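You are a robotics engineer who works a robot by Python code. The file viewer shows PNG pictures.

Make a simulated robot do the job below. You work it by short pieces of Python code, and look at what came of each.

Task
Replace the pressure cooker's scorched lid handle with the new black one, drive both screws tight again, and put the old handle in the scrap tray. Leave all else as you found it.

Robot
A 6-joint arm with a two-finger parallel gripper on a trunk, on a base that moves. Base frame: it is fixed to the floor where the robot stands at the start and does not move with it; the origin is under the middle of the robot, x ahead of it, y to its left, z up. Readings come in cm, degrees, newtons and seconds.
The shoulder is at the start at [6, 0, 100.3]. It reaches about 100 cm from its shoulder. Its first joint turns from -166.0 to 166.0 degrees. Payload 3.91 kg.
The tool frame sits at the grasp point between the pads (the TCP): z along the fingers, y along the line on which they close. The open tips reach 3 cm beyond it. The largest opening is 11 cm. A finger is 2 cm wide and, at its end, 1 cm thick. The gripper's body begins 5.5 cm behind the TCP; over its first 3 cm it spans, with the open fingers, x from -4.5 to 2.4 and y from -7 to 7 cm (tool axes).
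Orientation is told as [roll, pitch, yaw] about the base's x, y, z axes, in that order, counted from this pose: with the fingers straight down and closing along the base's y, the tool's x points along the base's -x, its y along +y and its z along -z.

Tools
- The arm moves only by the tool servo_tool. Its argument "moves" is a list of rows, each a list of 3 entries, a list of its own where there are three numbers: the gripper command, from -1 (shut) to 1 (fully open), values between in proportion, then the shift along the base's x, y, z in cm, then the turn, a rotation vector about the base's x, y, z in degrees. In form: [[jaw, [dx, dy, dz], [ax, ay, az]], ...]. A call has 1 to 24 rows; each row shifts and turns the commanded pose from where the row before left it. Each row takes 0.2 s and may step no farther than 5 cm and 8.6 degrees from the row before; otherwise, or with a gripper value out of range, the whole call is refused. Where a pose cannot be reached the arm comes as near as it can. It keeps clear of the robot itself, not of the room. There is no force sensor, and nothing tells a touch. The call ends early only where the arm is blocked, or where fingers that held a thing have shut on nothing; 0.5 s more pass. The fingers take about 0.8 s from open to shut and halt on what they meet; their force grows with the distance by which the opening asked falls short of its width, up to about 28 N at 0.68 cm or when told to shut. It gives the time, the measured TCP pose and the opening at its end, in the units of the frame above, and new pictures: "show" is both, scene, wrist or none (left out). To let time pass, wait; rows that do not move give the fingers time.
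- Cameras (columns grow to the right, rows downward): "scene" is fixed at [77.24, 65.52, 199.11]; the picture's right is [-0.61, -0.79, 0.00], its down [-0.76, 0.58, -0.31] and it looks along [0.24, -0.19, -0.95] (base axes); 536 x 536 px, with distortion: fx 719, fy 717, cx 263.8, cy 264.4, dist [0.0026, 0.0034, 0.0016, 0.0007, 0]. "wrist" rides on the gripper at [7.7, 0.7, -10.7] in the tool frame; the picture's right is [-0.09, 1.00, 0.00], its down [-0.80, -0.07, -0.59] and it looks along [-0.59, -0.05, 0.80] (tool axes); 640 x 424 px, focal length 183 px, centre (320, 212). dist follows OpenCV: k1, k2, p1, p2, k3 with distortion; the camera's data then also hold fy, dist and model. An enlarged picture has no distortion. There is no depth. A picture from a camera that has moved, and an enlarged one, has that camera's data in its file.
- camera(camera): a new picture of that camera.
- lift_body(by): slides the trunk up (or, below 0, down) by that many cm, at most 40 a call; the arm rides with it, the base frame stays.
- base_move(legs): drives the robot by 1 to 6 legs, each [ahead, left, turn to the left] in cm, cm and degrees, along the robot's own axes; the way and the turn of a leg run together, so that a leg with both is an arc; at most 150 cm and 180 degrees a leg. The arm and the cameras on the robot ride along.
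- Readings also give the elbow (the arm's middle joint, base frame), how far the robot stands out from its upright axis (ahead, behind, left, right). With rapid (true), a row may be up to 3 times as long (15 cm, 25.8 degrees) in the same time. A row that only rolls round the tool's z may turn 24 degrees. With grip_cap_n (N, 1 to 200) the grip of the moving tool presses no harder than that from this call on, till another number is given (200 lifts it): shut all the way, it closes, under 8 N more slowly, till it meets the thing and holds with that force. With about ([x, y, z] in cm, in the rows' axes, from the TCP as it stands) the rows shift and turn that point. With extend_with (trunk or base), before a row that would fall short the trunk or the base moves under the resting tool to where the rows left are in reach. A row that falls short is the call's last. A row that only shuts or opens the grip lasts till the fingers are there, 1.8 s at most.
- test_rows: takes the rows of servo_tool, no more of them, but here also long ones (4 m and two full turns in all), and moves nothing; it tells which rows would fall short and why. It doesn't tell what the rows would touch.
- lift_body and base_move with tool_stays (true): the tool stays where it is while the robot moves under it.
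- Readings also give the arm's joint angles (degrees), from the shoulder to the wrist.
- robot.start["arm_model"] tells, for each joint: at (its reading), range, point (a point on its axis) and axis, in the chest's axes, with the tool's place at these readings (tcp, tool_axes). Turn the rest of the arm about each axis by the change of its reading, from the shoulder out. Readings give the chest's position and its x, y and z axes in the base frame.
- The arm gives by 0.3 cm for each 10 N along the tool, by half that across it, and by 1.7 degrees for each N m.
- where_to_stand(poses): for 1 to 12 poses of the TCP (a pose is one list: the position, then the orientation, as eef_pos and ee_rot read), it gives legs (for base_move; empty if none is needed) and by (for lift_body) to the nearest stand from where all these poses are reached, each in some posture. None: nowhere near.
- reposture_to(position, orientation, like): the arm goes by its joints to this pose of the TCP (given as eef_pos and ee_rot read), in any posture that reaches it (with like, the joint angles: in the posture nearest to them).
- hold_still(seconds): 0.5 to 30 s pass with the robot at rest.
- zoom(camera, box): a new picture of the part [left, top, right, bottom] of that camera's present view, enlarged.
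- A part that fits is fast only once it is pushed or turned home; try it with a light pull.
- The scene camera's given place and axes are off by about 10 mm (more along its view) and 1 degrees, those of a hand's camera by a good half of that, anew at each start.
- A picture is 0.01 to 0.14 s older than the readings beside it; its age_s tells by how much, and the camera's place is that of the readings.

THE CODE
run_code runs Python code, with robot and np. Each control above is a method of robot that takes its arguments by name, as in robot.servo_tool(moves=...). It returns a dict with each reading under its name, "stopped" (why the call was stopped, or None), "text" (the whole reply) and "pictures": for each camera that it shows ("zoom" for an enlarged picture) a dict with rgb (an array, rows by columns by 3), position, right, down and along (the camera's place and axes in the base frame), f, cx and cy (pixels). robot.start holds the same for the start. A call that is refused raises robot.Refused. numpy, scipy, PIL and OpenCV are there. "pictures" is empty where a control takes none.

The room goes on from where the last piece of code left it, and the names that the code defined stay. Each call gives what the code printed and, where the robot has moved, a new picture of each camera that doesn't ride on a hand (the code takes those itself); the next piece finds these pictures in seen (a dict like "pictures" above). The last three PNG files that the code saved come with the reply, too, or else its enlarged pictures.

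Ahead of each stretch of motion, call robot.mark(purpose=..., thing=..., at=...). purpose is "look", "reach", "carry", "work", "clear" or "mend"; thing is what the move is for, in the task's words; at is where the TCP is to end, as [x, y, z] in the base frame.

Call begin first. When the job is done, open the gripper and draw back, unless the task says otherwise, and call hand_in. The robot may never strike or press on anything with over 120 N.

Request:
begin()

```text
The code runs in /workdir/runs/start0.
time_s: 0.0
eef_pos: [48.14, -15.46, 112.6]
ee_rot: [0.0, 0.0, 0.0]
gripper_width: 11.0
joint angles: [11.8, 18.9, 0.0, 78.3, 0.0, 82.8, -11.8]
elbow: [14.98, -1.75, 142.54]
trunk travel left (down, up): [-41.8, 12.2]
robot x, y, heading: [0.06, 0.21, 0.1]
stands out: [53.4, 28.0, 28.0, 28.0]
chest position: [0.14, 0.01, 100.2]
chest axes: [[1.0, 0.0, -0.0007], [0.0, 1.0, 0.0003], [0.0007, -0.0003, 1.0]]
at 0 s; pictures: scene
```

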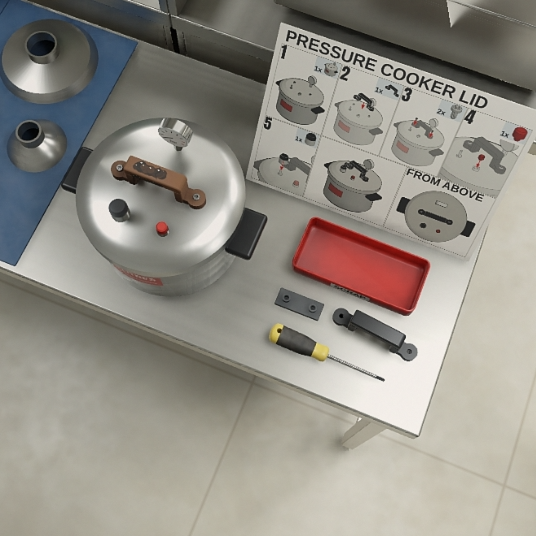

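```python
from PIL import Image
import json
print(robot.start.keys())
print(robot.start['text'])
print(robot.start['arm_model'])
def save(p,name):
    Image.fromarray(p['rgb']).save(name)
r=robot.zoom(camera='scene',box=[245,10,536,270]); save(r['pictures']['zoom'],'a.png')
print({k:v for k,v in r['pictures']['zoom'].items() if k!='rgb'}, r['pictures']['zoom']['rgb'].shape)
r=robot.zoom(camera='scene',box=[95,120,225,250]); save(r['pictures']['zoom'],'b.png')
r=robot.zoom(camera='scene',box=[260,240,430,410]); save(r['pictures']['zoom'],'c.png')
```

```text
dict_keys(['stopped', 'text', 'time_s', 'eef_pos', 'ee_rot', 'gripper_width', 'joint angles', 'elbow', 'trunk travel left (down, up)', 'robot x, y, heading', 'stands out', 'chest position', 'chest axes', 'pictures', 'arm_model'])
time_s: 0.0
eef_pos: [48.14, -15.46, 112.6]
ee_rot: [0.0, 0.0, 0.0]
gripper_width: 11.0
joint angles: [11.8, 18.9, 0.0, 78.3, 0.0, 82.8, -11.8]
elbow: [14.98, -1.75, 142.54]
trunk travel left (down, up): [-41.8, 12.2]
robot x, y, heading: [0.06, 0.21, 0.1]
stands out: [53.4, 28.0, 28.0, 28.0]
chest position: [0.14, 0.01, 100.2]
chest axes: [[1.0, 0.0, -0.0007], [0.0, 1.0, 0.0003], [0.0007, -0.0003, 1.0]]
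{'at': [11.79, 18.92, 0.0, 78.28, 0.0, 82.8, -11.79], 'range': [[-164.0, 164.0], [-84.0, 118.0], [0.0, 0.0], [2.0, 152.0], [-164.0, 164.0], [-115.0, 115.0], [-172.0, 172.0]], 'point': [[5.94, 0.03, -17.98], [5.93, 0.03, 0.02], [10.01, -0.82, 12.22], [14.92, -1.84, 42.32], [25.5, -4.05, 35.92], [47.94, -15.38, 32.88], [47.95, -15.39, 25.88]], 'axis': [[0.0007, -0.0003, -1.0], [0.2044, 0.9789, -0.0002], [0.0, 0.0, 0.0], [0.2044, 0.9789, -0.0002], [0.9713, -0.2028, -0.1246], [0.2043, 0.9789, -0.0003], [0.0007, -0.0004, -1.0]], 'slides': [False, False, False, False, False, False, False], 'tcp': [47.96, -15.39, 12.38], 'tool_axes': [[-1.0, -0.0001, -0.0007], [-0.0001, 1.0, -0.0004], [0.0007, -0.0004, -1.0]]}
{'position': array([ 77.24,  65.52, 199.11]), 'right': array([-0.6082, -0.7938,  0.    ]), 'down': array([-0.7559,  0.5792, -0.3052]), 'along': array([ 0.2423, -0.1856, -0.9523]), 'f': 1325.0, 'cx': 34.8, 'cy': 498.1, 'age_s': 0.054} (536, 536, 3)
at 0 s; pictures: a.png, b.png, c.png
```

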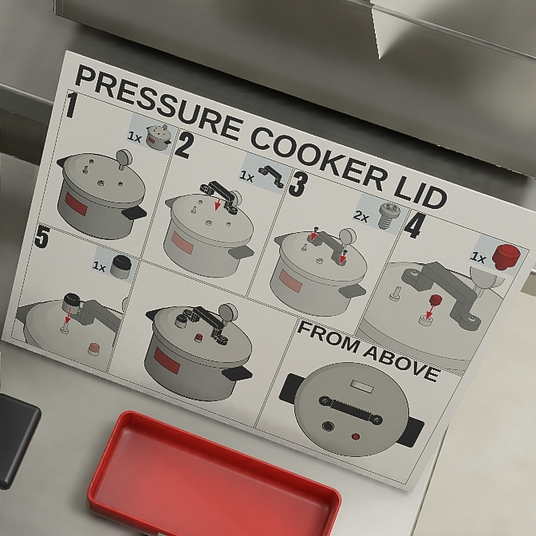

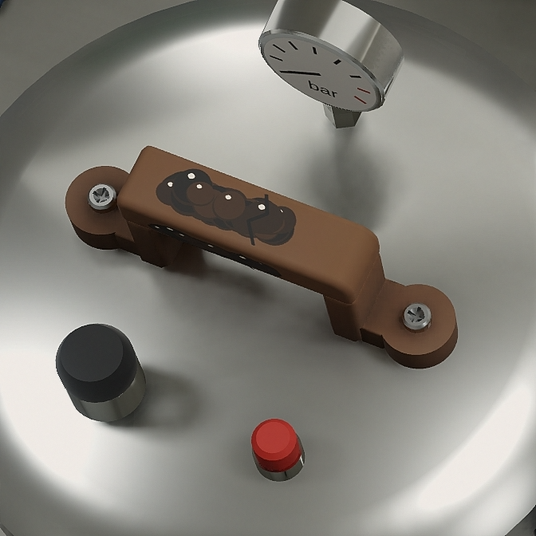

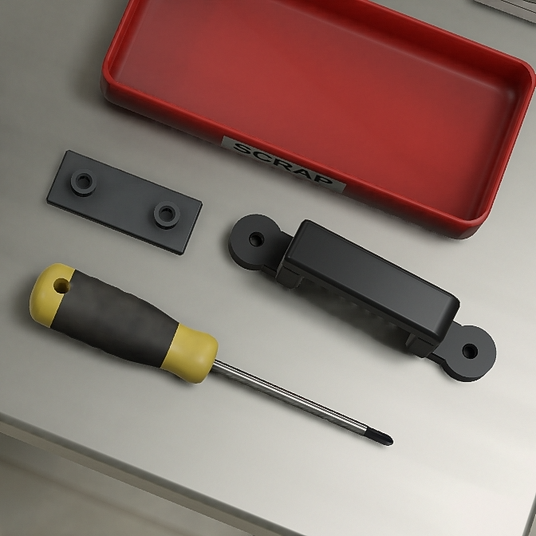

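```python
r=robot.camera(camera='wrist'); save(r['pictures']['wrist'],'a.png')
print({k:v for k,v in r['pictures']['wrist'].items() if k!='rgb'})
r=robot.zoom(camera='scene',box=[310,50,460,200]); save(r['pictures']['zoom'],'b.png')
r=robot.zoom(camera='scene',box=[262,275,342,355]); save(r['pictures']['zoom'],'c.png')
```

```text
{'position': array([ 40.4 , -14.54, 123.3 ]), 'right': array([8.800e-02, 9.961e-01, 3.000e-04]), 'down': array([ 0.8005, -0.071 ,  0.5951]), 'along': array([ 0.5928, -0.0521, -0.8036]), 'f': 183.0, 'cx': 320.0, 'cy': 212.0, 'age_s': 0.04}
at 0 s; pictures: a.png, b.png, c.png
```

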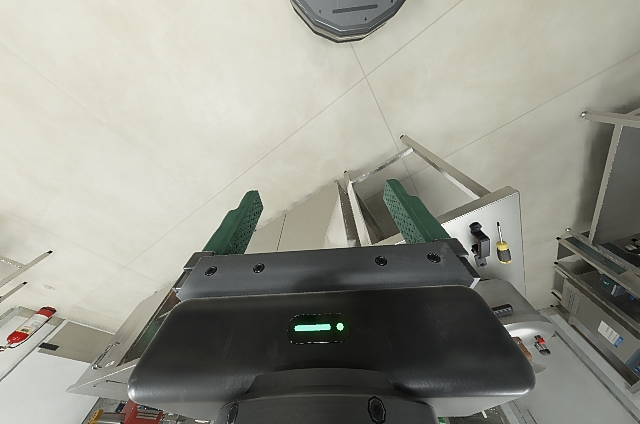

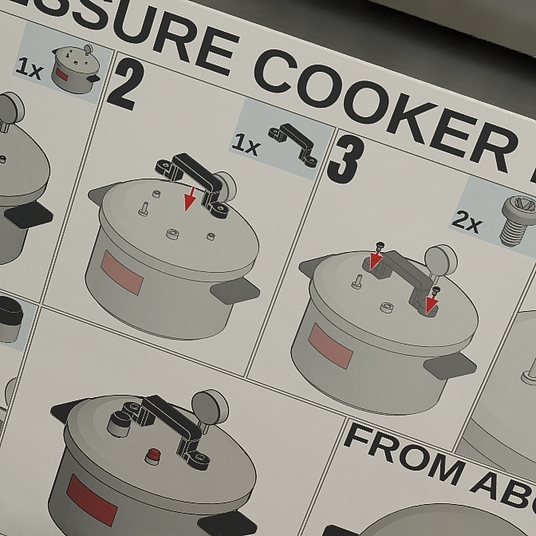

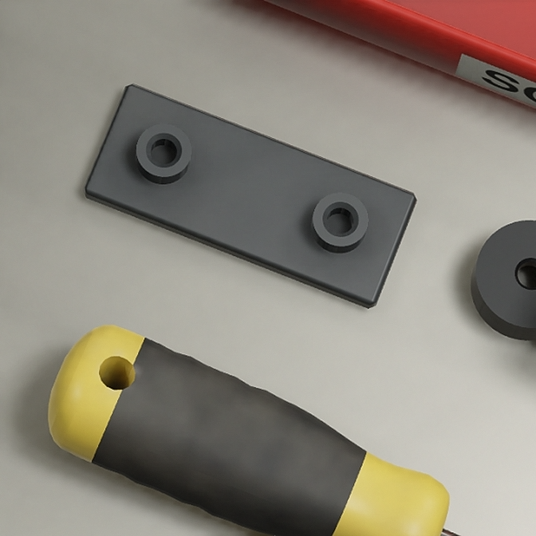

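```python
import cv2
from scipy.spatial.transform import Rotation as Rot
def ray(p,u,v):
    if 'dist' in p and p.get('dist') is not None:
        K=np.array([[p['f'],0,p['cx']],[0,p.get('fy',p['f']),p['cy']],[0,0,1]])
        x,y=cv2.undistortPoints(np.array([[[u,v]]],float),K,np.array(p['dist'],float))[0,0]
    else:
        x,y=(u-p['cx'])/p['f'],(v-p['cy'])/p['f']
    d=np.array(p['along'])+x*np.array(p['right'])+y*np.array(p['down'])
    return np.array(p['position'],float),d/np.linalg.norm(d)
def onz(p,u,v,z):
    o,d=ray(p,u,v); return o+d*(z-o[2])/d[2]
def tri(rays):
    A=np.zeros((3,3));b=np.zeros(3)
    for o,d in rays:
        M=np.eye(3)-np.outer(d,d);A+=M;b+=M@o
    x=np.linalg.solve(A,b)
    return x,[np.linalg.norm(np.cross(x-o,d)) for o,d in rays]
def proj(p,X):
    d=np.array(X,float)-p['position']
    z=d@p['along']
    return np.array([p['cx']+p['f']*(d@p['right'])/z,p['cy']+p['f']*(d@p['down'])/z]).T
def zoom(cam,box,name=None):
    p=robot.zoom(camera=cam,box=[int(round(b)) for b in box])['pictures']['zoom']
    if name: save(p,name)
    return p
w0=zoom('wrist',[440,180,560,300],'a.png')
w1=zoom('wrist',[470,280,570,380],'b.png')
print({k:v for k,v in w0.items() if k!='rgb'}, w0['rgb'].shape)
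s0=robot.start['pictures']['scene']
print({k:v for k,v in s0.items() if k!='rgb'})
s1=zoom('scene',[260,240,430,410],'c.png')
```

```text
{'position': array([ 40.4 , -14.54, 123.3 ]), 'right': array([8.800e-02, 9.961e-01, 3.000e-04]), 'down': array([ 0.8005, -0.071 ,  0.5951]), 'along': array([ 0.5928, -0.0521, -0.8036]), 'f': 646.6, 'cx': -316.0, 'cy': 113.1, 'age_s': 0.04} (424, 640, 3)
{'position': array([ 77.24,  65.52, 199.11]), 'right': array([-0.6082, -0.7938,  0.    ]), 'down': array([-0.7559,  0.5792, -0.3052]), 'along': array([ 0.2423, -0.1856, -0.9523]), 'f': 719.0, 'cx': 263.8, 'cy': 264.4, 'fy': 717.0, 'dist': array([0.0026, 0.0034, 0.0016, 0.0007, 0.    ]), 'model': 'radial', 'age_s': 0.054}
at 0 s; pictures: a.png, b.png, c.png
```

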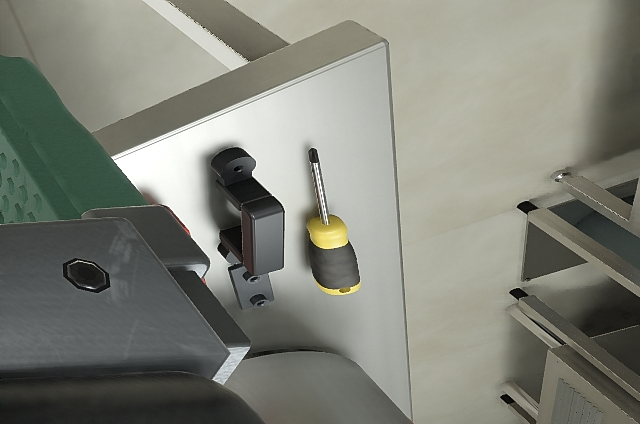

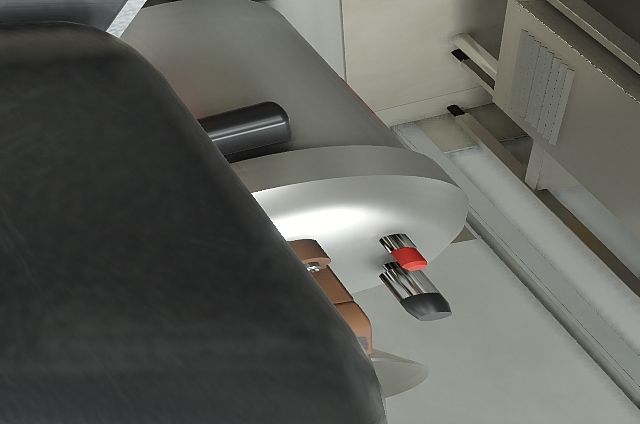

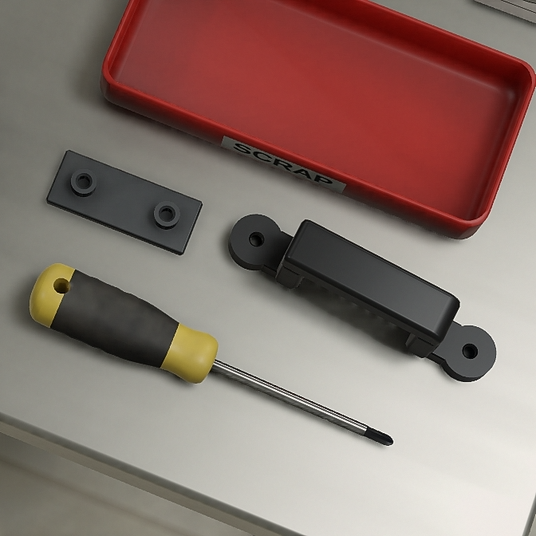

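```python
np.set_printoptions(precision=2,suppress=True)
s2=zoom('scene',[95,120,225,250])
print('tip',tri([ray(s1,393,442),ray(w0,312,148)]))
print('hole',tri([ray(s1,470,351),ray(w0,239,169)]))
print('sock R',tri([ray(s1,166,213),ray(w0,252,279)]))
print('sock L',tri([ray(s1,83,181),ray(w0,259,303)]))
print('screw R',tri([ray(s2,417,315),ray(w1,314,268)]))
print('red',tri([ray(s2,275,439),ray(w1,414,266)]))
print('black',tri([ray(s2,93,351),ray(w1,433,315)]))
print('corner',tri([ray(s0,418,436),ray(w0,387,41)]))
```

```text
tip (array([80.38, 37.86, 79.34]), [np.float64(1.1872417592038702), np.float64(1.1872417592038915)])
hole (array([81.53, 31.61, 80.18]), [np.float64(1.190563636997641), np.float64(1.190563636997636)])
sock R (array([97.38, 39.53, 79.9 ]), [np.float64(1.302449116742065), np.float64(1.3024491167420351)])
sock L (array([101.55,  41.99,  79.87]), [np.float64(1.305130259685126), np.float64(1.3051302596851122)])
screw R (array([118.08,  46.85,  99.54]), [np.float64(1.0348752684938407), np.float64(1.0348752684938545)])
red (array([117.25,  53.76,  99.83]), [np.float64(1.138300112591616), np.float64(1.1383001125916143)])
black (array([123.26,  57.23, 101.44]), [np.float64(1.0481627286499053), np.float64(1.048162728649887)])
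corner (array([70.2 , 39.42, 78.54]), [np.float64(1.1506260786290499), np.float64(1.1506260786290572)])
at 0 s; pictures: 011_zoom.png
```

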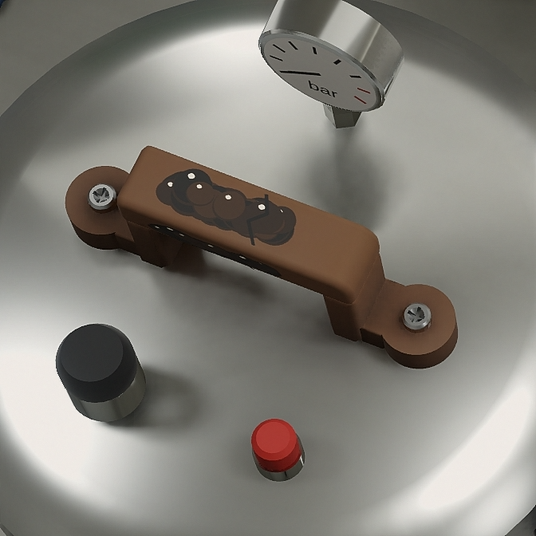

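```python
zt=79
for n,(u,v,z) in dict(corner=(418,436,zt),frontL=(0,280,zt),backR=(531,160,zt),backL=(140,43,zt),trayTL=(312,218,zt+3),trayTR=(431,262,zt+3),trayBR=(411,313,zt+3),trayBL=(292,268,zt+3),cardBL=(247,179,zt),cardBR=(467,261,zt)).items():
    print(n,onz(s0,u,v,z))
for n,(u,v,z) in dict(tip=(393,442,zt+.4),butt=(32,288,zt+1.5),neck=(215,366,zt+1.2),h1=(256,238,zt+1.2),h2=(470,351,zt+1.2),sL=(83,181,zt+1),sR=(166,213,zt+1)).items():
    print(n,onz(s1,u,v,z))
for n,(u,v,z) in dict(scL=(102,196,99.5),scR=(417,315,99.5),gauge=(335,50,104)).items():
    print(n,onz(s2,u,v,z))
a=zoom('scene',[105,153,135,183],'a.png')
b=zoom('scene',[181,182,211,212],'b.png')
c=zoom('scene',[355,355,395,395],'c.png')
```

```text
corner [69.22 40.07 79.  ]
frontL [133.51  80.33  79.  ]
backR [94.   -9.21 79.  ]
backL [158.57  33.62  79.  ]
trayTL [108.69  30.82  82.  ]
trayTR [89.99 19.71 82.  ]
trayBR [85.27 28.35 82.  ]
trayBL [103.6   39.27  82.  ]
cardBL [122.69  34.56  79.  ]
cardBR [86.62 13.4  79.  ]
tip [79.4  38.55 79.4 ]
butt [97.39 48.79 80.5 ]
neck [88.19 43.62 80.2 ]
h1 [92.26 37.47 80.2 ]
h2 [80.57 32.35 80.2 ]
sL [100.49  42.88  80.  ]
sR [96.34 40.42 80.  ]
scL [128.25  54.08  99.5 ]
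scR [117.28  47.61  99.5 ]
gauge [125.64  44.72 104.  ]
at 0 s; pictures: a.png, b.png, c.png
```

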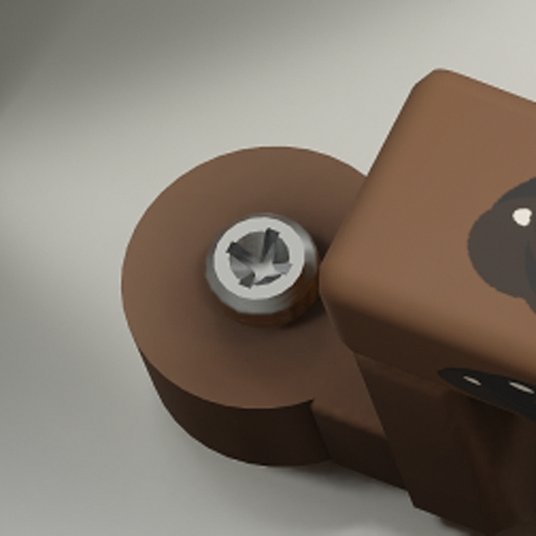

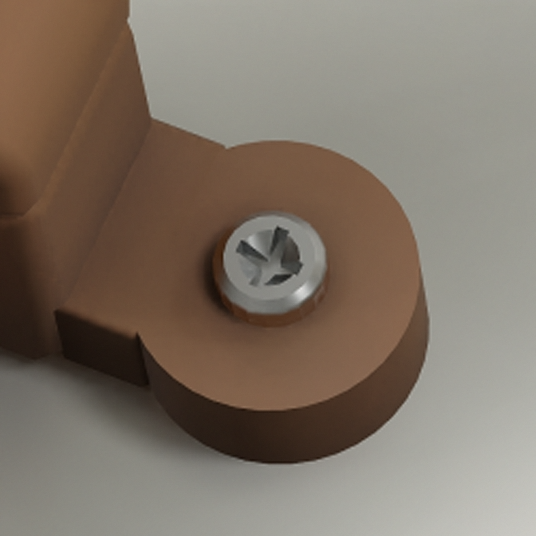

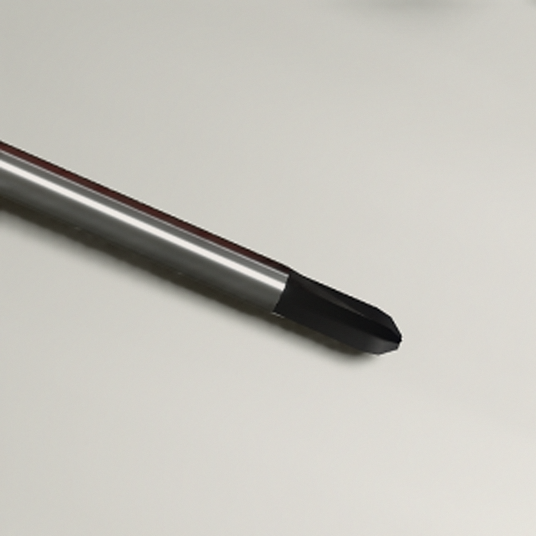

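```python
print({k:v for k,v in robot.start.items() if k not in('pictures','text','arm_model')})
wf=robot.camera(camera='wrist')['pictures']['wrist']
for uv in [(583,113),(556,238),(568,231),(403,137),(558,263),(345,172)]:
    print(uv,onz(wf,*uv,0))
O=np.array([69.22,40.07]); eu=np.array([133.51,80.33])-O; eu/=np.linalg.norm(eu); ev=np.array([-eu[1],eu[0]])
print(eu,np.degrees(np.arctan2(eu[1],eu[0])))
def W(u,v,z): return np.array([*(O+u*eu+v*ev),z])
def UV(X): d=np.array(X)[:2]-O; return np.array([d@eu,d@ev,X[2]])
def topview(p,z,u0,u1,v0,v1,s,step=5):
    us=np.arange(u1,u0,-1/s); vs=np.arange(v0,v1,1/s)
    U,V=np.meshgrid(us,vs)
    X=np.stack([O[0]+U*eu[0]+V*ev[0],O[1]+U*eu[1]+V*ev[1],np.full(U.shape,z)],-1).reshape(-1,3)
    q=proj(p,X).reshape(*U.shape,2).astype(np.float32)
    im=cv2.remap(p['rgb'],q[...,0],q[...,1],cv2.INTER_CUBIC)
    for u in range(int(np.ceil(u0/step))*step,u1,step):
        x=int((u1-u)*s); cv2.line(im,(x,0),(x,im.shape[0]),(0,255,255),1); cv2.putText(im,str(u),(x+2,12),0,0.4,(255,0,0),1)
    for v in range(int(np.ceil(v0/step))*step,v1,step):
        y=int((v-v0)*s); cv2.line(im,(0,y),(im.shape[1],y),(0,255,255),1); cv2.putText(im,str(v),(2,y-2),0,0.4,(255,0,0),1)
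    return im
Image.fromarray(topview(s0,79,-8,90,-45,10,11)).save('a.png')
Image.fromarray(topview(wf,0,-120,160,-70,200,3,20)).save('b.png')
c=zoom('scene',[262,305,342,385],'c.png')
```

```text
{'stopped': None, 'time_s': 0.0, 'eef_pos': [48.14, -15.46, 112.6], 'ee_rot': [0.0, 0.0, 0.0], 'gripper_width': 11.0, 'joint angles': [11.8, 18.9, 0.0, 78.3, 0.0, 82.8, -11.8], 'elbow': [14.98, -1.75, 142.54], 'trunk travel left (down, up)': [-41.8, 12.2], 'robot x, y, heading': [0.06, 0.21, 0.1], 'stands out': [53.4, 28.0, 28.0, 28.0], 'chest position': [0.14, 0.01, 100.2], 'chest axes': [[1.0, 0.0, -0.0007], [0.0, 1.0, 0.0003], [0.0007, -0.0003, 1.0]]}
(583, 113) [ 71.77 140.84   0.  ]
(556, 238) [181.09 195.19   0.  ]
(568, 231) [172.64 200.07   0.  ]
(403, 137) [76.26 35.94 -0.  ]
(558, 263) [220.38 222.17   0.  ]
(345, 172) [97.17 -1.4   0.  ]
[0.85 0.53] 32.05582384944071
at 0 s; pictures: a.png, b.png, c.png
```

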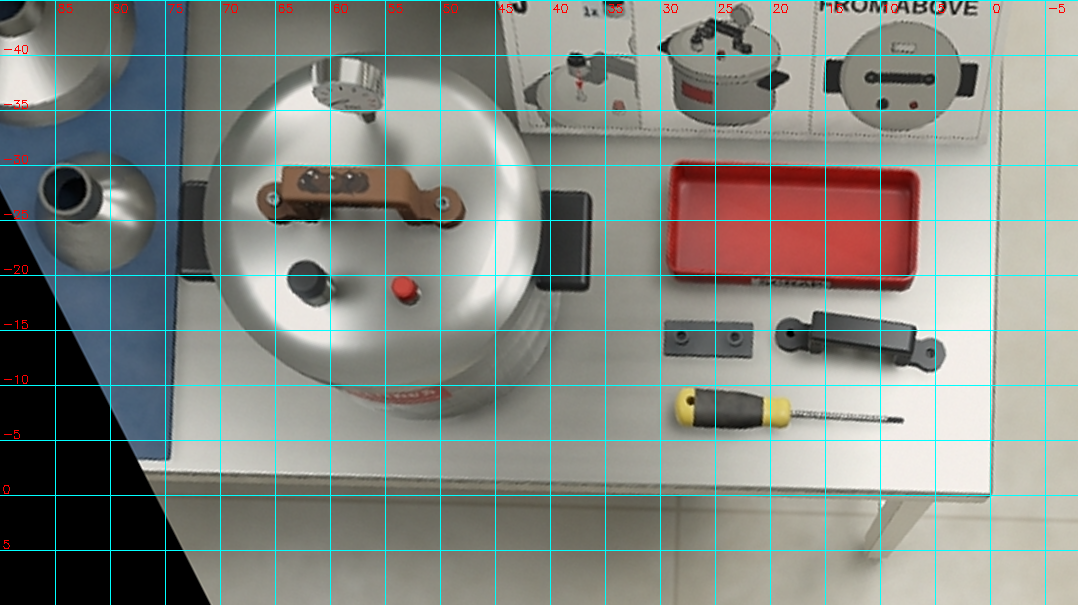

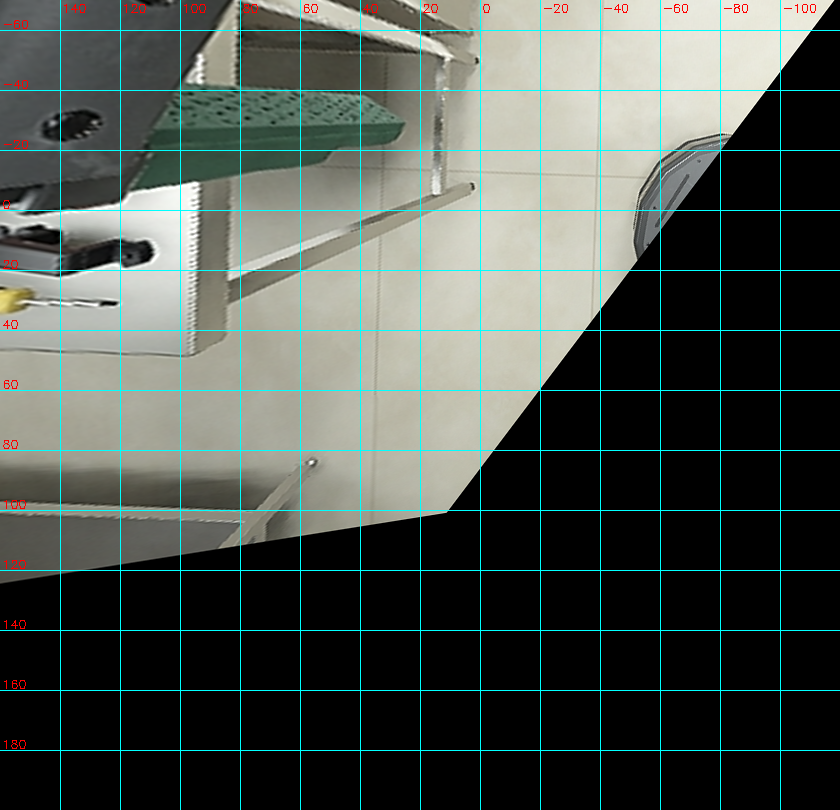

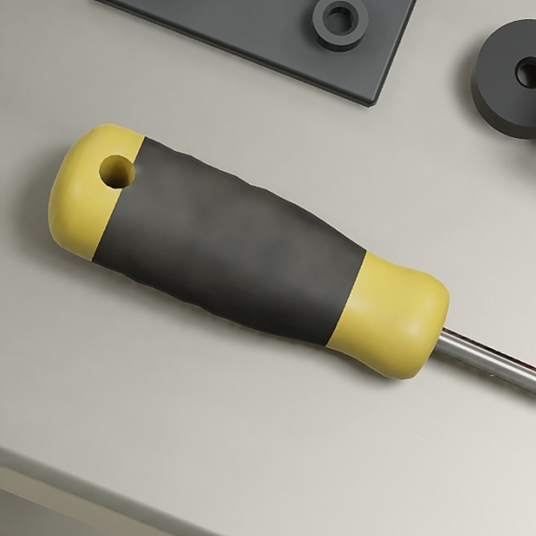

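```python
from scipy.optimize import least_squares
am=robot.start['arm_model']
idx=[0,1,3,4,5,6]
AX=np.array(am['axis'],float)[idx]; AX/=np.linalg.norm(AX,axis=1)[:,None]
PT=np.array(am['point'],float)[idx]; Q0=np.array(am['at'])[idx]; RNG=np.array(am['range'])[idx]
R0=np.diag([-1.,1,-1])
def rv(v): return Rot.from_rotvec(np.radians(v)).as_matrix()
def tov(R): return np.degrees(Rot.from_matrix(R).as_rotvec())
def Rrpy(e): return Rot.from_euler('xyz',e,degrees=True).as_matrix()@R0
def rpy(R): return Rot.from_matrix(R@R0).as_euler('xyz',degrees=True)
def fk(q):
    R=np.eye(3);t=np.zeros(3);pts=[]
    for a,p,d in zip(AX,PT,np.array(q)-Q0):
        pts.append(R@p+t)
        Ri=rv(a*d); t=R@(p-Ri@p)+t; R=R@Ri
    return R@np.array(am['tcp'])+t,R@np.array(am['tool_axes']).T,pts
def ik(P,R,base,q0):
    Rb=rv([0,0,base[2]]); c=np.array([base[0],base[1],base[3]])
    Pc=Rb.T@(P-c); Rc=Rb.T@R
    def f(q):
        p,r,_=fk(q); return np.r_[p-Pc,tov(r@Rc.T)*0.3]
    s=least_squares(f,q0); return s.x,np.linalg.norm(s.fun)
a=np.radians(30.4); eu=np.array([np.cos(a),np.sin(a)]); ev=np.array([-eu[1],eu[0]]); O=np.array([69.7,39.7])
EU=np.r_[eu,0];EV=np.r_[ev,0];EZ=np.array([0,0,1.])
def Rdown(ang): # tool x at table angle ang
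    return Rrpy([0,0,ang+30.4-180])
for (bu,bv,hd,cz) in [(62,40,-85,100.2),(62,40,-85,108),(58,42,-75,104)]:
  b=[*W(bu,bv,0)[:2],hd,cz]; print(b)
  for side in (0,180):
    q=Q0.copy()
    seq=[('pick',W(24,-8,82.5),Rdown(side-3)),('set',W(32,-3,82.5),Rdown(side+92))]
    for k in (30,60,90): seq.append(('h%d'%k,W(32,-3.5,81),rv(-EU*k)@Rdown(side+92)))
    seq.append(('hback',W(32,5,81),rv(-EU*90)@Rdown(side+92)))
    for n,P,R in seq:
        q,e=ik(P,R,b,q); print(' ',side,n,q,round(e,2))
  for n,P,R in [('scL',W(57.4,-19.4,120),Rdown(90)),('scR',W(44.7,-19,120),Rdown(90)),('hold',W(23,-14,98),Rdown(90)),('new',W(12,-13.5,85),Rdown(0)),('tray',W(18,-24,86),Rdown(0)),('trayhi',W(18,-20,100),Rdown(0))]:
        q,e=ik(P,R,b,Q0); print(' ',n,q,round(e,2))
g=zoom('wrist',[170,160,490,372],'a.png')
g=zoom('wrist',[520,90,640,330],'b.png')
```

```text
[np.float64(102.93449692600342), np.float64(105.57464014380244), -85, 100.2]
  0 pick [ 7.63 52.62 78.26  0.02 49.16 59.97] 0.0
  0 set [  2.71  45.46  95.11   0.02  39.47 -30.13] 0.0
  0 h30 [ 14.32  44.89  99.71  59.43  21.79 -95.26] 0.0
  0 h60 [  31.84   55.21  105.09  110.48   51.03 -160.56] 0.0
  0 h90 [  37.16   72.52  101.53  117.31   87.24 -176.68] 0.0
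  0 hback [  49.56   73.7   105.77  105.04   89.84 -181.45] 0.0
  180 pick [   7.63   52.63   78.25    0.02   49.17 -120.03] 0.0
  180 set [   2.7    45.45   95.12    0.02   39.47 -210.11] 0.0
  180 h30 [  14.31   44.89   99.73   59.44   21.79 -275.27] 0.0
  180 h60 [  31.84   55.2   105.11  110.5    51.03 -340.57] 0.0
  180 h90 [  37.15   72.52  101.54  117.32   87.24 -356.69] 0.0
  180 hback [  49.55   73.71  105.78  105.05   89.84 -361.47] 0.0
  scL [-30.08  30.27  50.88   0.04  98.88   4.69] 0.0
  scR [-16.68  32.6   47.4    0.04 100.04  -8.71] 0.0
  hold [  5.34  46.    60.86   0.02  73.18 -30.73] 0.0
  new [13.69 63.15 49.83  0.01 67.07 50.92] 0.0
  tray [ 4.68 68.33 36.93  0.02 74.78 59.92] 0.0
  trayhi [ 6.37 55.97 38.8   0.02 85.27 58.24] 0.0
[np.float64(102.93449692600342), np.float64(105.57464014380244), -85, 108]
  0 pick [ 7.63 60.85 77.95  0.02 41.25 59.97] 0.0
  0 set [  2.71  55.24  94.77   0.03  30.03 -30.13] 0.0
  0 h30 [  17.39   56.38   96.77   79.24   20.23 -119.26] 0.0
  0 h60 [  32.77   68.22  101.06  115.77   54.79 -170.79] 0.0
  0 h90 [  37.18   84.3    94.11  117.41   89.24 -180.55] 0.0
  0 hback [  49.55   85.78   97.95  105.02   90.94 -185.56] 0.0
  180 pick [   7.62   60.85   77.93    0.02   41.26 -120.03] 0.0
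  180 set [   2.7    55.24   94.78    0.03   30.02 -210.12] 0.0
  180 h30 [  12.85   59.05  113.41  -48.39  -24.46 -170.61] 0.0
  180 h60 [  20.02   70.84  116.41  -42.81  -65.18 -187.65] 0.0
  180 h90 [  24.76   86.72  109.99  -51.37 -100.58 -194.95] 0.0
  180 hback [  41.58   88.49  116.11  -68.86  -99.34 -204.81] 0.0
  scL [-30.08  31.21  61.84   0.04  86.97   4.68] 0.0
  scR [-16.69  33.34  58.6    0.03  88.09  -8.71] 0.0
  hold [  5.33  51.2   65.05   0.02  63.79 -30.73] 0.0
  new [13.68 69.59 50.26  0.01 60.19 50.92] 0.0
  tray [ 4.68 74.18 37.79  0.02 68.07 59.92] 0.0
  trayhi [ 6.37 59.67 44.41  0.02 75.97 58.24] 0.0
[np.float64(98.47237472093205), np.float64(105.27553242573231), -75, 104]
  0 pick [14.03 56.06 79.53  0.01 44.45 63.57] 0.0
  0 set [  8.42  49.91  95.84   0.02  34.29 -25.83] 0.0
  0 h30 [  21.32   50.07   99.56   72.73   18.25 -106.73] 0.0
  0 h60 [  38.19   61.93  105.9   119.64   53.31 -169.74] 0.0
  0 h90 [  42.69   79.14  100.56  121.91   89.81 -181.71] 0.0
  0 hback [  55.39   81.23  105.17  109.1    92.07 -188.01] 0.0
  180 pick [  14.02   56.07   79.51    0.01   44.46 -116.42] 0.0
  180 set [   8.41   49.91   95.85    0.02   34.28 -205.82] 0.0
  180 h30 [  21.31   50.07   99.56   72.75   18.24 -286.74] 0.0
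  180 h60 [  38.19   61.93  105.91  119.65   53.31 -349.75] 0.0
  180 h90 [  42.68   79.14  100.58  121.92   89.82 -361.73] 0.0
  180 hback [  55.38   81.24  105.18  109.11   92.08 -368.03] 0.0
  scL [-23.06  32.75  53.16   0.04  94.12   7.67] 0.0
  scR [-9.99 33.95 51.32  0.03 94.77 -5.4 ] 0.0
  hold [ 12.05  47.88  64.11   0.01  68.06 -27.45] 0.0
  new [20.77 65.11 52.69  0.01 62.25 53.84] 0.0
  tray [11.91 70.53 38.77  0.01 70.74 62.69] 0.0
  trayhi [13.46 56.9  43.2   0.01 79.94 61.14] 0.0
at 0 s; pictures: a.png, b.png
```

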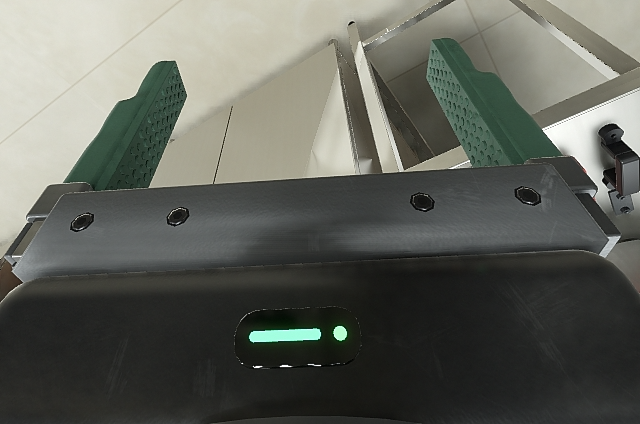

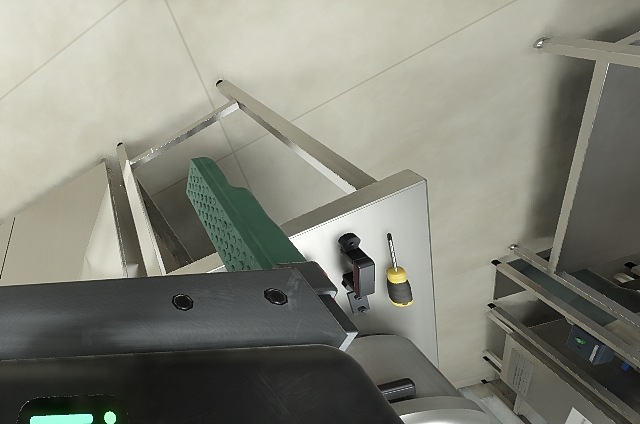

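```python
def arc(cur,tgt):
    d=np.array(tgt[:2])-np.array(cur[:2]); th=np.radians(tgt[2]-cur[2])
    a=np.arctan2(d[1],d[0])-np.radians(cur[2])-th/2
    L=np.linalg.norm(d)*((th/2)/np.sin(th/2) if abs(th)>1e-6 else 1)
    return [float(L*np.cos(a)),float(L*np.sin(a)),float(np.degrees(th))]
def mark(p,t,at): robot.mark(purpose=p,thing=t,at=[float(x) for x in at])
LOG=[]
def st(r):
    global last
    last=r; LOG.append({k:v for k,v in r.items() if k!='pictures'})
    print('t',r['time_s'],'pos',r['eef_pos'],'uv',UV(r['eef_pos']),'rot',r['ee_rot'],'w',r['gripper_width'],'q',r['joint angles'],'stop',r['stopped'])
mark('reach','screwdriver',W(24,-8,82.5))
leg=arc([0,0,0],[39,65,-50]); print(leg)
r=robot.base_move(legs=[leg]); st(r); print(r['text'])
wA=robot.camera(camera='wrist')['pictures']['wrist']; save(wA,'a.png'); rA=r
```

```text
[8.131388584920854, 77.8386084233259, -50.0]
t 4.0 pos [57.33, 17.04, 112.6] uv [-22.14 -13.28 112.6 ] rot [0.0, 0.0, -50.8] w 11.0 q [11.8, 19.0, 0.0, 78.3, 0.0, 82.8, -11.8] stop None
time_s: 4.0
eef_pos: [57.33, 17.04, 112.6]
ee_rot: [0.0, 0.0, -50.8]
gripper_width: 11.0
joint angles: [11.8, 19.0, 0.0, 78.3, 0.0, 82.8, -11.8]
elbow: [46.82, 50.9, 142.36]
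trunk travel left (down, up): [-41.8, 12.2]
robot x, y, heading: [38.87, 63.78, -50.7]
stands out: [53.4, 28.0, 28.0, 28.0]
chest position: [38.95, 63.95, 100.28]
chest axes: [[0.6319, -0.775, -0.0007], [0.775, 0.6319, -0.0007], [0.001, -0.0001, 1.0]]
cut short: leg 1
at 4 s; pictures: scene, a.png
```

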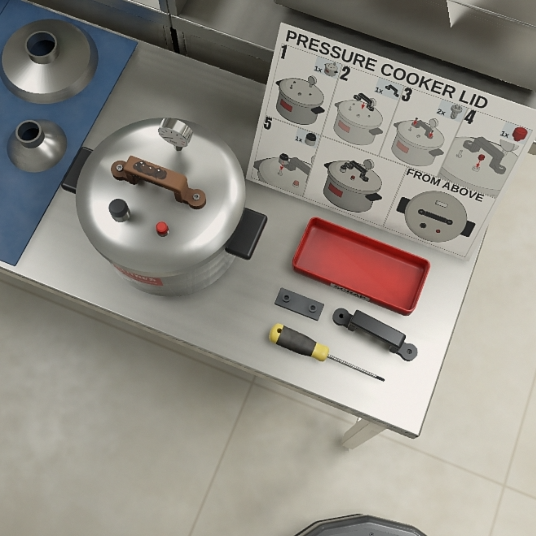

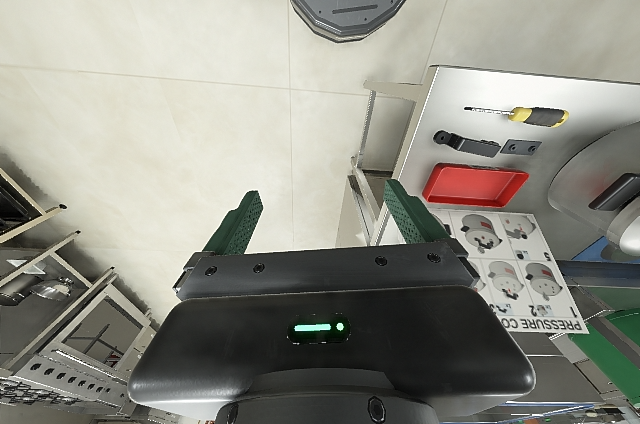

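```python
import time
VIEWS={}
def wzoom(full,X,mag=6,name=None):
    c=proj(full,X); hw,hh=320/mag,212/mag
    c=np.clip(c,[hw,hh],[640-hw,424-hh])
    return zoom('wrist',[c[0]-hw,c[1]-hh,c[0]+hw,c[1]+hh],name)
def szoom(c,half=45,name=None):
    return zoom('scene',[c[0]-half,c[1]-half,c[0]+half,c[1]+half],name)
t=time.time()
A1=zoom('wrist',[420,95,526,165],'a.png')
A2=zoom('wrist',[480,95,586,165],'b.png')
A3=zoom('wrist',[400,40,506,110],'c.png')
print(time.time()-t)
print({k:v for k,v in A1.items() if k!='rgb'})
```

```text
2.711951494216919
{'position': array([ 53.26,  23.48, 123.19]), 'right': array([0.83, 0.56, 0.  ]), 'down': array([ 0.45, -0.67,  0.59]), 'along': array([ 0.33, -0.49, -0.8 ]), 'f': 1104.9, 'cx': -603.8, 'cy': 707.1, 'age_s': 0.026}
at 4 s; pictures: a.png, b.png, c.png
```

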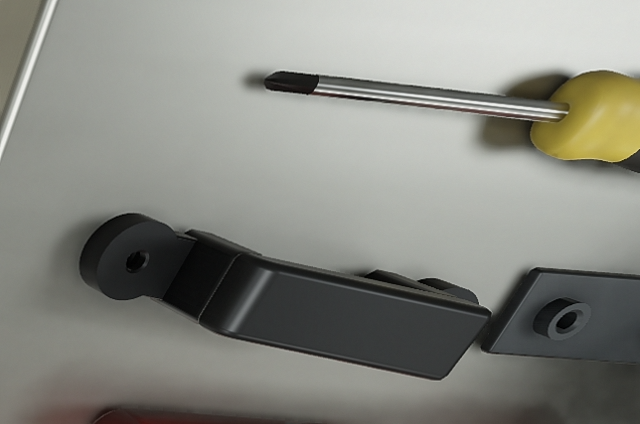

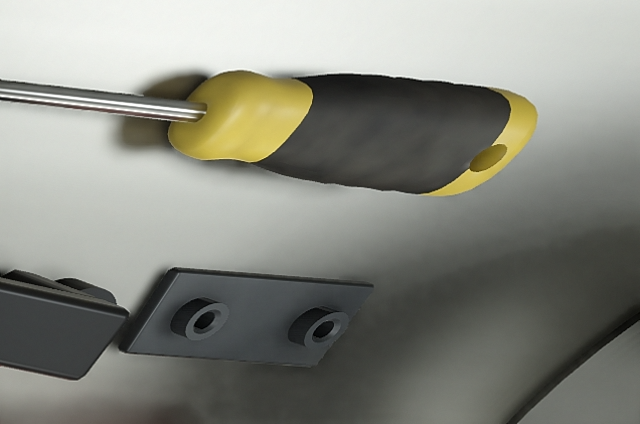

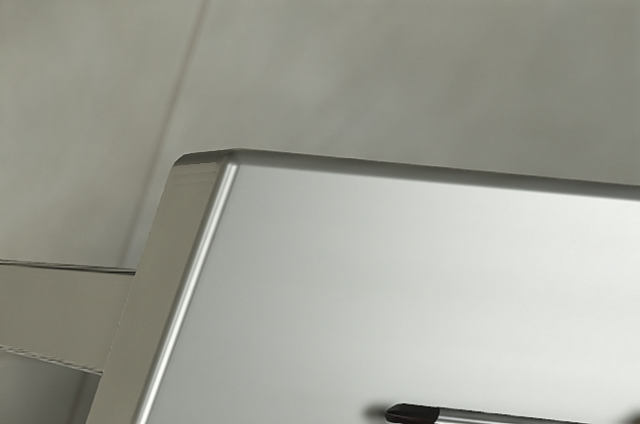

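```python
A4=zoom('wrist',[450,255,590,348],'b.png')
cur=last['robot x, y, heading']
tg=[*W(60,39.5,0)[:2],-80]
leg=arc(cur,tg); print(leg,tg)
r=robot.base_move(legs=[leg]); st(r); print(r['text']); rB=r
wB=robot.camera(camera='wrist')['pictures']['wrist']; save(wB,'a.png')
```

```text
[-10.684538243223002, 74.52750033642393, -29.299999999999997] [np.float64(101.46248646964949), np.float64(104.1313157809565), -80]
t 8.2 pos [94.1, 54.04, 112.61] uv [ 28.3    0.02 112.61] rot [0.1, 0.1, -80.1] w 11.0 q [11.8, 18.9, 0.0, 78.3, 0.0, 82.8, -11.8] stop None
time_s: 8.2
eef_pos: [94.1, 54.04, 112.61]
ee_rot: [0.1, 0.1, -80.1]
gripper_width: 11.0
joint angles: [11.8, 18.9, 0.0, 78.3, 0.0, 82.8, -11.8]
elbow: [102.16, 88.67, 142.85]
trunk travel left (down, up): [-41.8, 12.2]
robot x, y, heading: [100.89, 104.19, -79.9]
stands out: [53.4, 28.0, 28.0, 28.0]
chest position: [101.13, 103.9, 100.19]
chest axes: [[0.1716, -0.9852, -0.0008], [0.9852, 0.1716, 0.0006], [-0.0005, -0.0009, 1.0]]
at 8 s; pictures: scene, b.png, a.png
```

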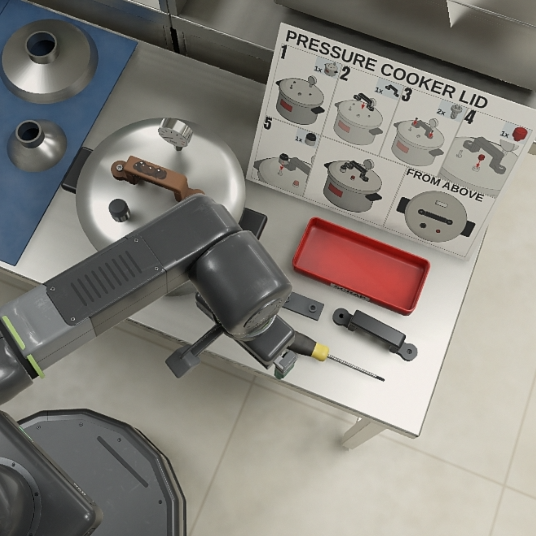

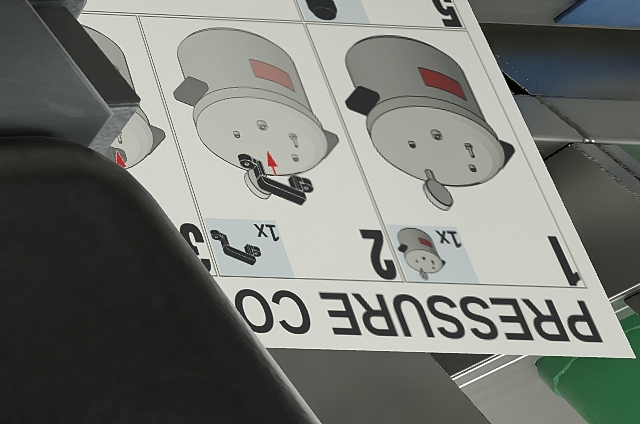

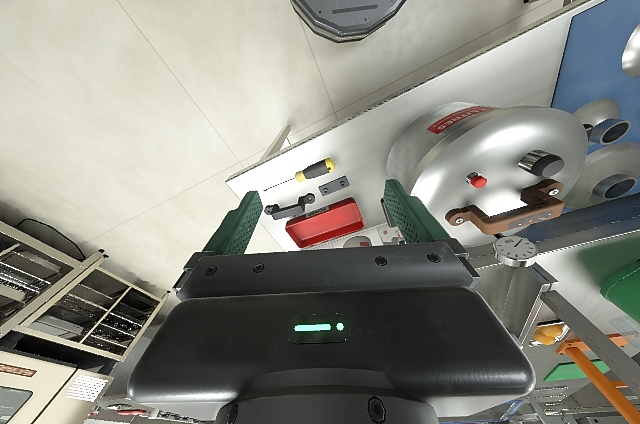

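```python
B1=zoom('wrist',[252,150,358,220],'a.png')
B2=zoom('wrist',[425,168,531,238],'b.png')
B3=zoom('wrist',[490,143,596,213],'c.png')
B4=zoom('wrist',[210,125,316,195])
```

```text
at 8 s; pictures: a.png, b.png, c.png
```

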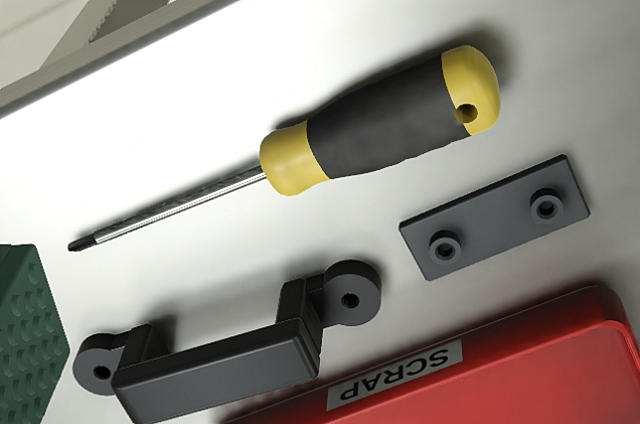

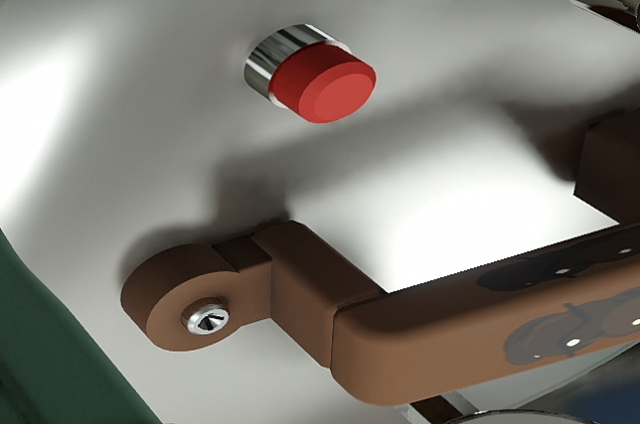

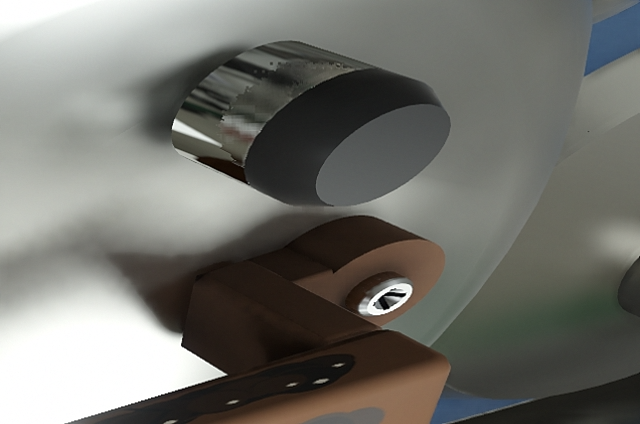

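```python
OBS=[]  # (viewkey, pic, name, u, v, sigma in picture px)
def ob(key,pic,sig=1.5,**kw):
    for n,(u,v) in kw.items(): OBS.append((key,pic,n,u,v,sig))
ob('0',w0,2,tip=(312,148),h2=(239,169),sR=(252,279),sL=(259,303))
ob('0',w1,3,scR=(314,268),red=(414,266),black=(433,315))
ob('A',A1,tip=(264,81),h2=(138,262),sR=(567,320)); ob('A',A2,sL=(324,328),hang=(488,158)); ob('A',A4,2,cardTL=(636,358))
ob('B',B1,tip=(68,247),h2=(102,372),h1=(350,300),sR=(445,250),sL=(546,209),hang=(466,113))
ob('B',B2,red=(341,95),scR=(210,321)); ob('B',B3,black=(383,155),scL=(390,298))
ob('S',s1,1,tip=(393,442),h1=(256,238.5),h2=(470,351),sL=(83,181),sR=(166,213),hang=(62,285.5))
ob('S',s2,1,scL=(101,195.5),scR=(415,315),red=(275,439),black=(93,351))
ob('S',s0,0.7,cardTL=(281,22))
def cam_corr(p,dc,dp=None):
    Rc=np.array([p['right'],p['down'],p['along']]).T
    u,s,vt=np.linalg.svd(Rc); Rc=u@vt
    pos=np.array(p['position'],float)+Rc@dc[:3]; Rc=Rc@rv(dc[3:6])
    if dp is not None: pos=pos+dp[:3]; Rc=rv(dp[3:])@Rc
    q=dict(p); q.update(position=pos,right=Rc[:,0],down=Rc[:,1],along=Rc[:,2]); return q
EXTRA=[]
LM={}
def BA(verbose=True):
    global DW,DS,DP,LM,COV
    names=sorted({o[2] for o in OBS}); keys=sorted({o[0] for o in OBS}-{'S'})
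    X0=[LM[n] if n in LM else tri([ray(o[1],o[3],o[4]) for o in OBS if o[2]==n])[0] for n in names]
    def unpack(x):
        return x[:6],x[6:12],{k:x[12+6*i:18+6*i] for i,k in enumerate(keys)},{n:x[12+6*len(keys)+3*i:][:3] for i,n in enumerate(names)}
    def f(x):
        dw,ds,dp,L=unpack(x); r=[]; cache={}
        for k,p,n,u,v,s in OBS:
            if id(p) not in cache: cache[id(p)]=cam_corr(p,ds) if k=='S' else cam_corr(p,dw,dp[k])
            r+=list((proj(cache[id(p)],L[n])-[u,v])/s)
        r+=list(dw/[.4,.4,.4,.5,.5,.5])+list(ds/[1,1,1.5,1,1,1])
        for k in keys: r+=list(dp[k]/[.04,.04,.04,.05,.05,.05])
        for e in EXTRA: r+=list(e(dw,ds,dp,L))
        return np.array(r)
    s=least_squares(f,np.r_[np.zeros(12+6*len(keys)),np.ravel(X0)])
    DW,DS,DP,LM=unpack(s.x); sd=unpack(np.sqrt(np.diag(np.linalg.inv(s.jac.T@s.jac))))
    if verbose:
        print('cost',s.cost,'DW',DW,sd[0],'\nDS',DS,sd[1])
        for n in names: print(n,LM[n],UV(LM[n]),sd[3][n])
        for i,o in enumerate(OBS):
            if np.abs(s.fun[2*i:2*i+2]).max()>1.3: print('  res',o[0],o[2],s.fun[2*i:2*i+2]*o[5])
BA()
```

```text
cost 9.030589437464476 DW [-0.37 -0.31 -0.34 -0.05  0.13 -0.22] [0.26 0.34 0.35 0.17 0.17 0.19] 
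DS [-0.01 -0.05  1.42  0.91  0.85 -0.11] [0.66 0.6  0.52 0.29 0.34 0.22]
black [122.32  55.67 102.2 ] [ 53.46 -12.85 102.2 ] [0.25 0.27 0.42]
cardTL [130.53  19.49 106.19] [ 42.24 -48.22 106.19] [0.23 0.21 0.44]
h1 [92.79 35.02 81.07] [ 17.55 -15.72  81.07] [0.19 0.3  0.49]
h2 [81.29 29.98 81.13] [  5.07 -14.25  81.13] [0.19 0.28 0.44]
hang [96.78 45.12 82.83] [26.1  -9.03 82.83] [0.21 0.29 0.43]
red [116.38  52.29 100.66] [ 46.63 -12.76 100.66] [0.23 0.27 0.42]
sL [100.91  40.34  80.92] [ 27.24 -15.24  80.92] [0.2  0.28 0.44]
sR [96.81 37.92 80.91] [ 22.49 -15.26  80.91] [0.19 0.28 0.43]
scL [128.12  51.77 100.33] [ 56.5  -19.15 100.33] [0.26 0.26 0.42]
scR [117.34  45.46 100.36] [ 44.   -19.13 100.36] [0.21 0.25 0.42]
tip [80.12 36.11 80.25] [ 7.17 -8.37 80.25] [0.21 0.3  0.43]
at 8 s; pictures: none, as the robot has not moved
```

```python
from scipy.interpolate import CubicSpline, PchipInterpolator
CMD={'P':np.array(last['eef_pos'],float),'R':Rrpy(last['ee_rot']),'w':11.0}
def jaw(w): return float(np.clip(w/5.5-1,-1,1))
def sync():
    CMD['P']=np.array(last['eef_pos'],float); CMD['R']=Rrpy(last['ee_rot'])
def rows_of(poses):
    P,R=CMD['P'],CMD['R']; rows=[]
    for p,r,w in poses:
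        rows.append([jaw(w),[float(x) for x in p-P],[float(x) for x in tov(r@R.T)]]); P,R=p,r
    return rows
def run(poses,quiet=False,**kw):
    n=len(poses); k=int(np.ceil(n/24)); 
    for ch in np.array_split(np.arange(n),k):
        ps=[poses[i] for i in ch]
        r=robot.servo_tool(moves=rows_of(ps),**kw)
        CMD['P'],CMD['R'],CMD['w']=np.array(ps[-1][0]),ps[-1][1],ps[-1][2]
        st(r); print('   err',np.array(r['eef_pos'])-CMD['P'],tov(Rrpy(r['ee_rot'])@CMD['R'].T))
        extra=r['text'].split('\n')[11:]
        if extra: print('   ',extra)
        if r['stopped'] or np.linalg.norm(np.array(r['eef_pos'])-CMD['P'])>1.2:
            print(r['text']); raise RuntimeError('stopped')
    return r
def path(wps,v=3.5,a=7.0,nmin=2):
    # wps: list of (P,R,w); smooth curve through them, eased at both ends
    Ps=[CMD['P']]+[np.array(w[0],float) for w in wps]; Rs=[CMD['R']]+[w[1] for w in wps]; Ws=[CMD['w']]+[w[2] for w in wps]
    d=[max(np.linalg.norm(Ps[i+1]-Ps[i])/v,np.linalg.norm(tov(Rs[i+1]@Rs[i].T))/a,0.3) for i in range(len(wps))]
    T=np.r_[0,np.cumsum(d)]; sp=PchipInterpolator(T,np.array(Ps))
    n=max(nmin,int(np.ceil(T[-1]+1.5)))
    wt=np.array([min(1,(i+0.8)/2.2,(n-i-0.2)/2.2) for i in range(n)]); ts=np.cumsum(wt)/wt.sum()*T[-1]
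    out=[]
    for t in ts:
        t=min(t,T[-1]); i=min(np.searchsorted(T,t,side='right')-1,len(d)-1); s=(t-T[i])/d[i]
        out.append((sp(t),rv(tov(Rs[i+1]@Rs[i].T)*s)@Rs[i],Ws[i]+(Ws[i+1]-Ws[i])*s))
    return out
def base_now():
    c=last['chest position']; ax=last['chest axes'][0]
    return [c[0],c[1],np.degrees(np.arctan2(ax[1],ax[0])),c[2]]
def q_now(): return np.array(last['joint angles'])[idx]
def check(poses,every=0):
    q=q_now(); b=base_now(); Q=[];E=[]
    for p,r,w in poses:
        q,e=ik(p,r,b,q); Q.append(q);E.append(e)
    Q=np.array(Q); print('n',len(poses),'min',Q.min(0),'max',Q.max(0),'end',Q[-1],'err',round(max(E),2),'maxstep',np.abs(np.diff(np.vstack([q_now(),Q]),axis=0)).max().round(1))
    return (Q>=RNG[:,0]+1).all() and (Q<=RNG[:,1]-1).all() and max(E)<0.1
def wcam(name=None):
    p=robot.camera(camera='wrist')['pictures']['wrist']
    if name: save(p,name)
    return p
mark('reach','screwdriver',W(22.8,-8.9,83.1))
ps=path([(W(22.8,-8.9,91),Rdown(-2),5.6)])
if check(ps): run(ps)
wC=wcam('a.png')
```

```text
n 12 min [11.77 19.7  76.75  0.01 58.82 -9.47] max [11.95 44.47 80.11  0.09 82.01 59.71] end [11.77 44.47 76.75  0.01 58.82 59.71] err 0.0 maxstep 6.9
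t 11.8 pos [94.05, 43.38, 90.78] uv [22.86 -9.15 90.78] rot [-0.3, 0.0, -151.7] w 5.47 q [11.6, 44.6, 0.0, 76.7, -0.1, 58.9, 60.0] stop None
   err [ 0.18 -0.18 -0.22] [ 0.26  0.14 -0.1 ]
    ['chest axes: [[0.1717, -0.9851, -0.0014], [0.9851, 0.1717, 0.0005], [-0.0002, -0.0015, 1.0]]']
at 12 s; pictures: scene, a.png
```

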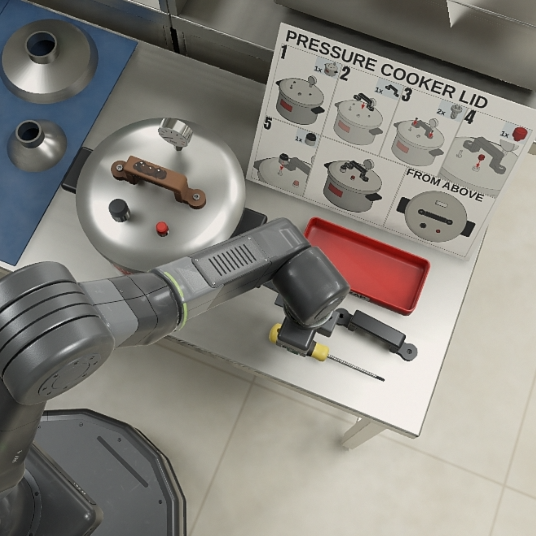

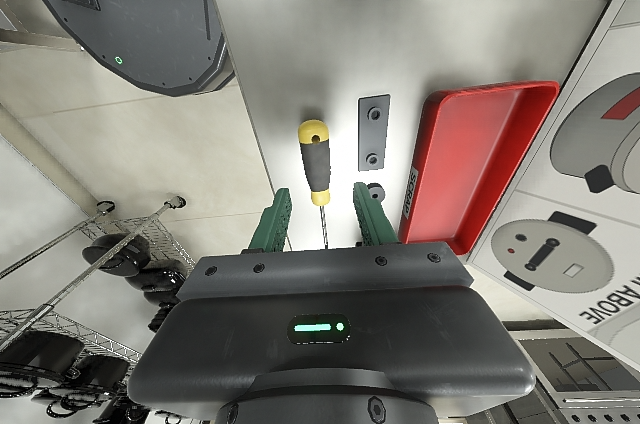

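```python
rC=last
C1=zoom('wrist',[290,100,396,170],'a.png')
C2=zoom('wrist',[268,170,396,255],'b.png')
C3=zoom('wrist',[200,40,440,200],'c.png')
print(robot.camera(camera='wrist')['text'])
print(wC['position'],C3['position'])
```

```text
taken
[101.21  46.58 101.61] [101.21  46.58 101.61]
at 12 s; pictures: a.png, b.png, c.png
```

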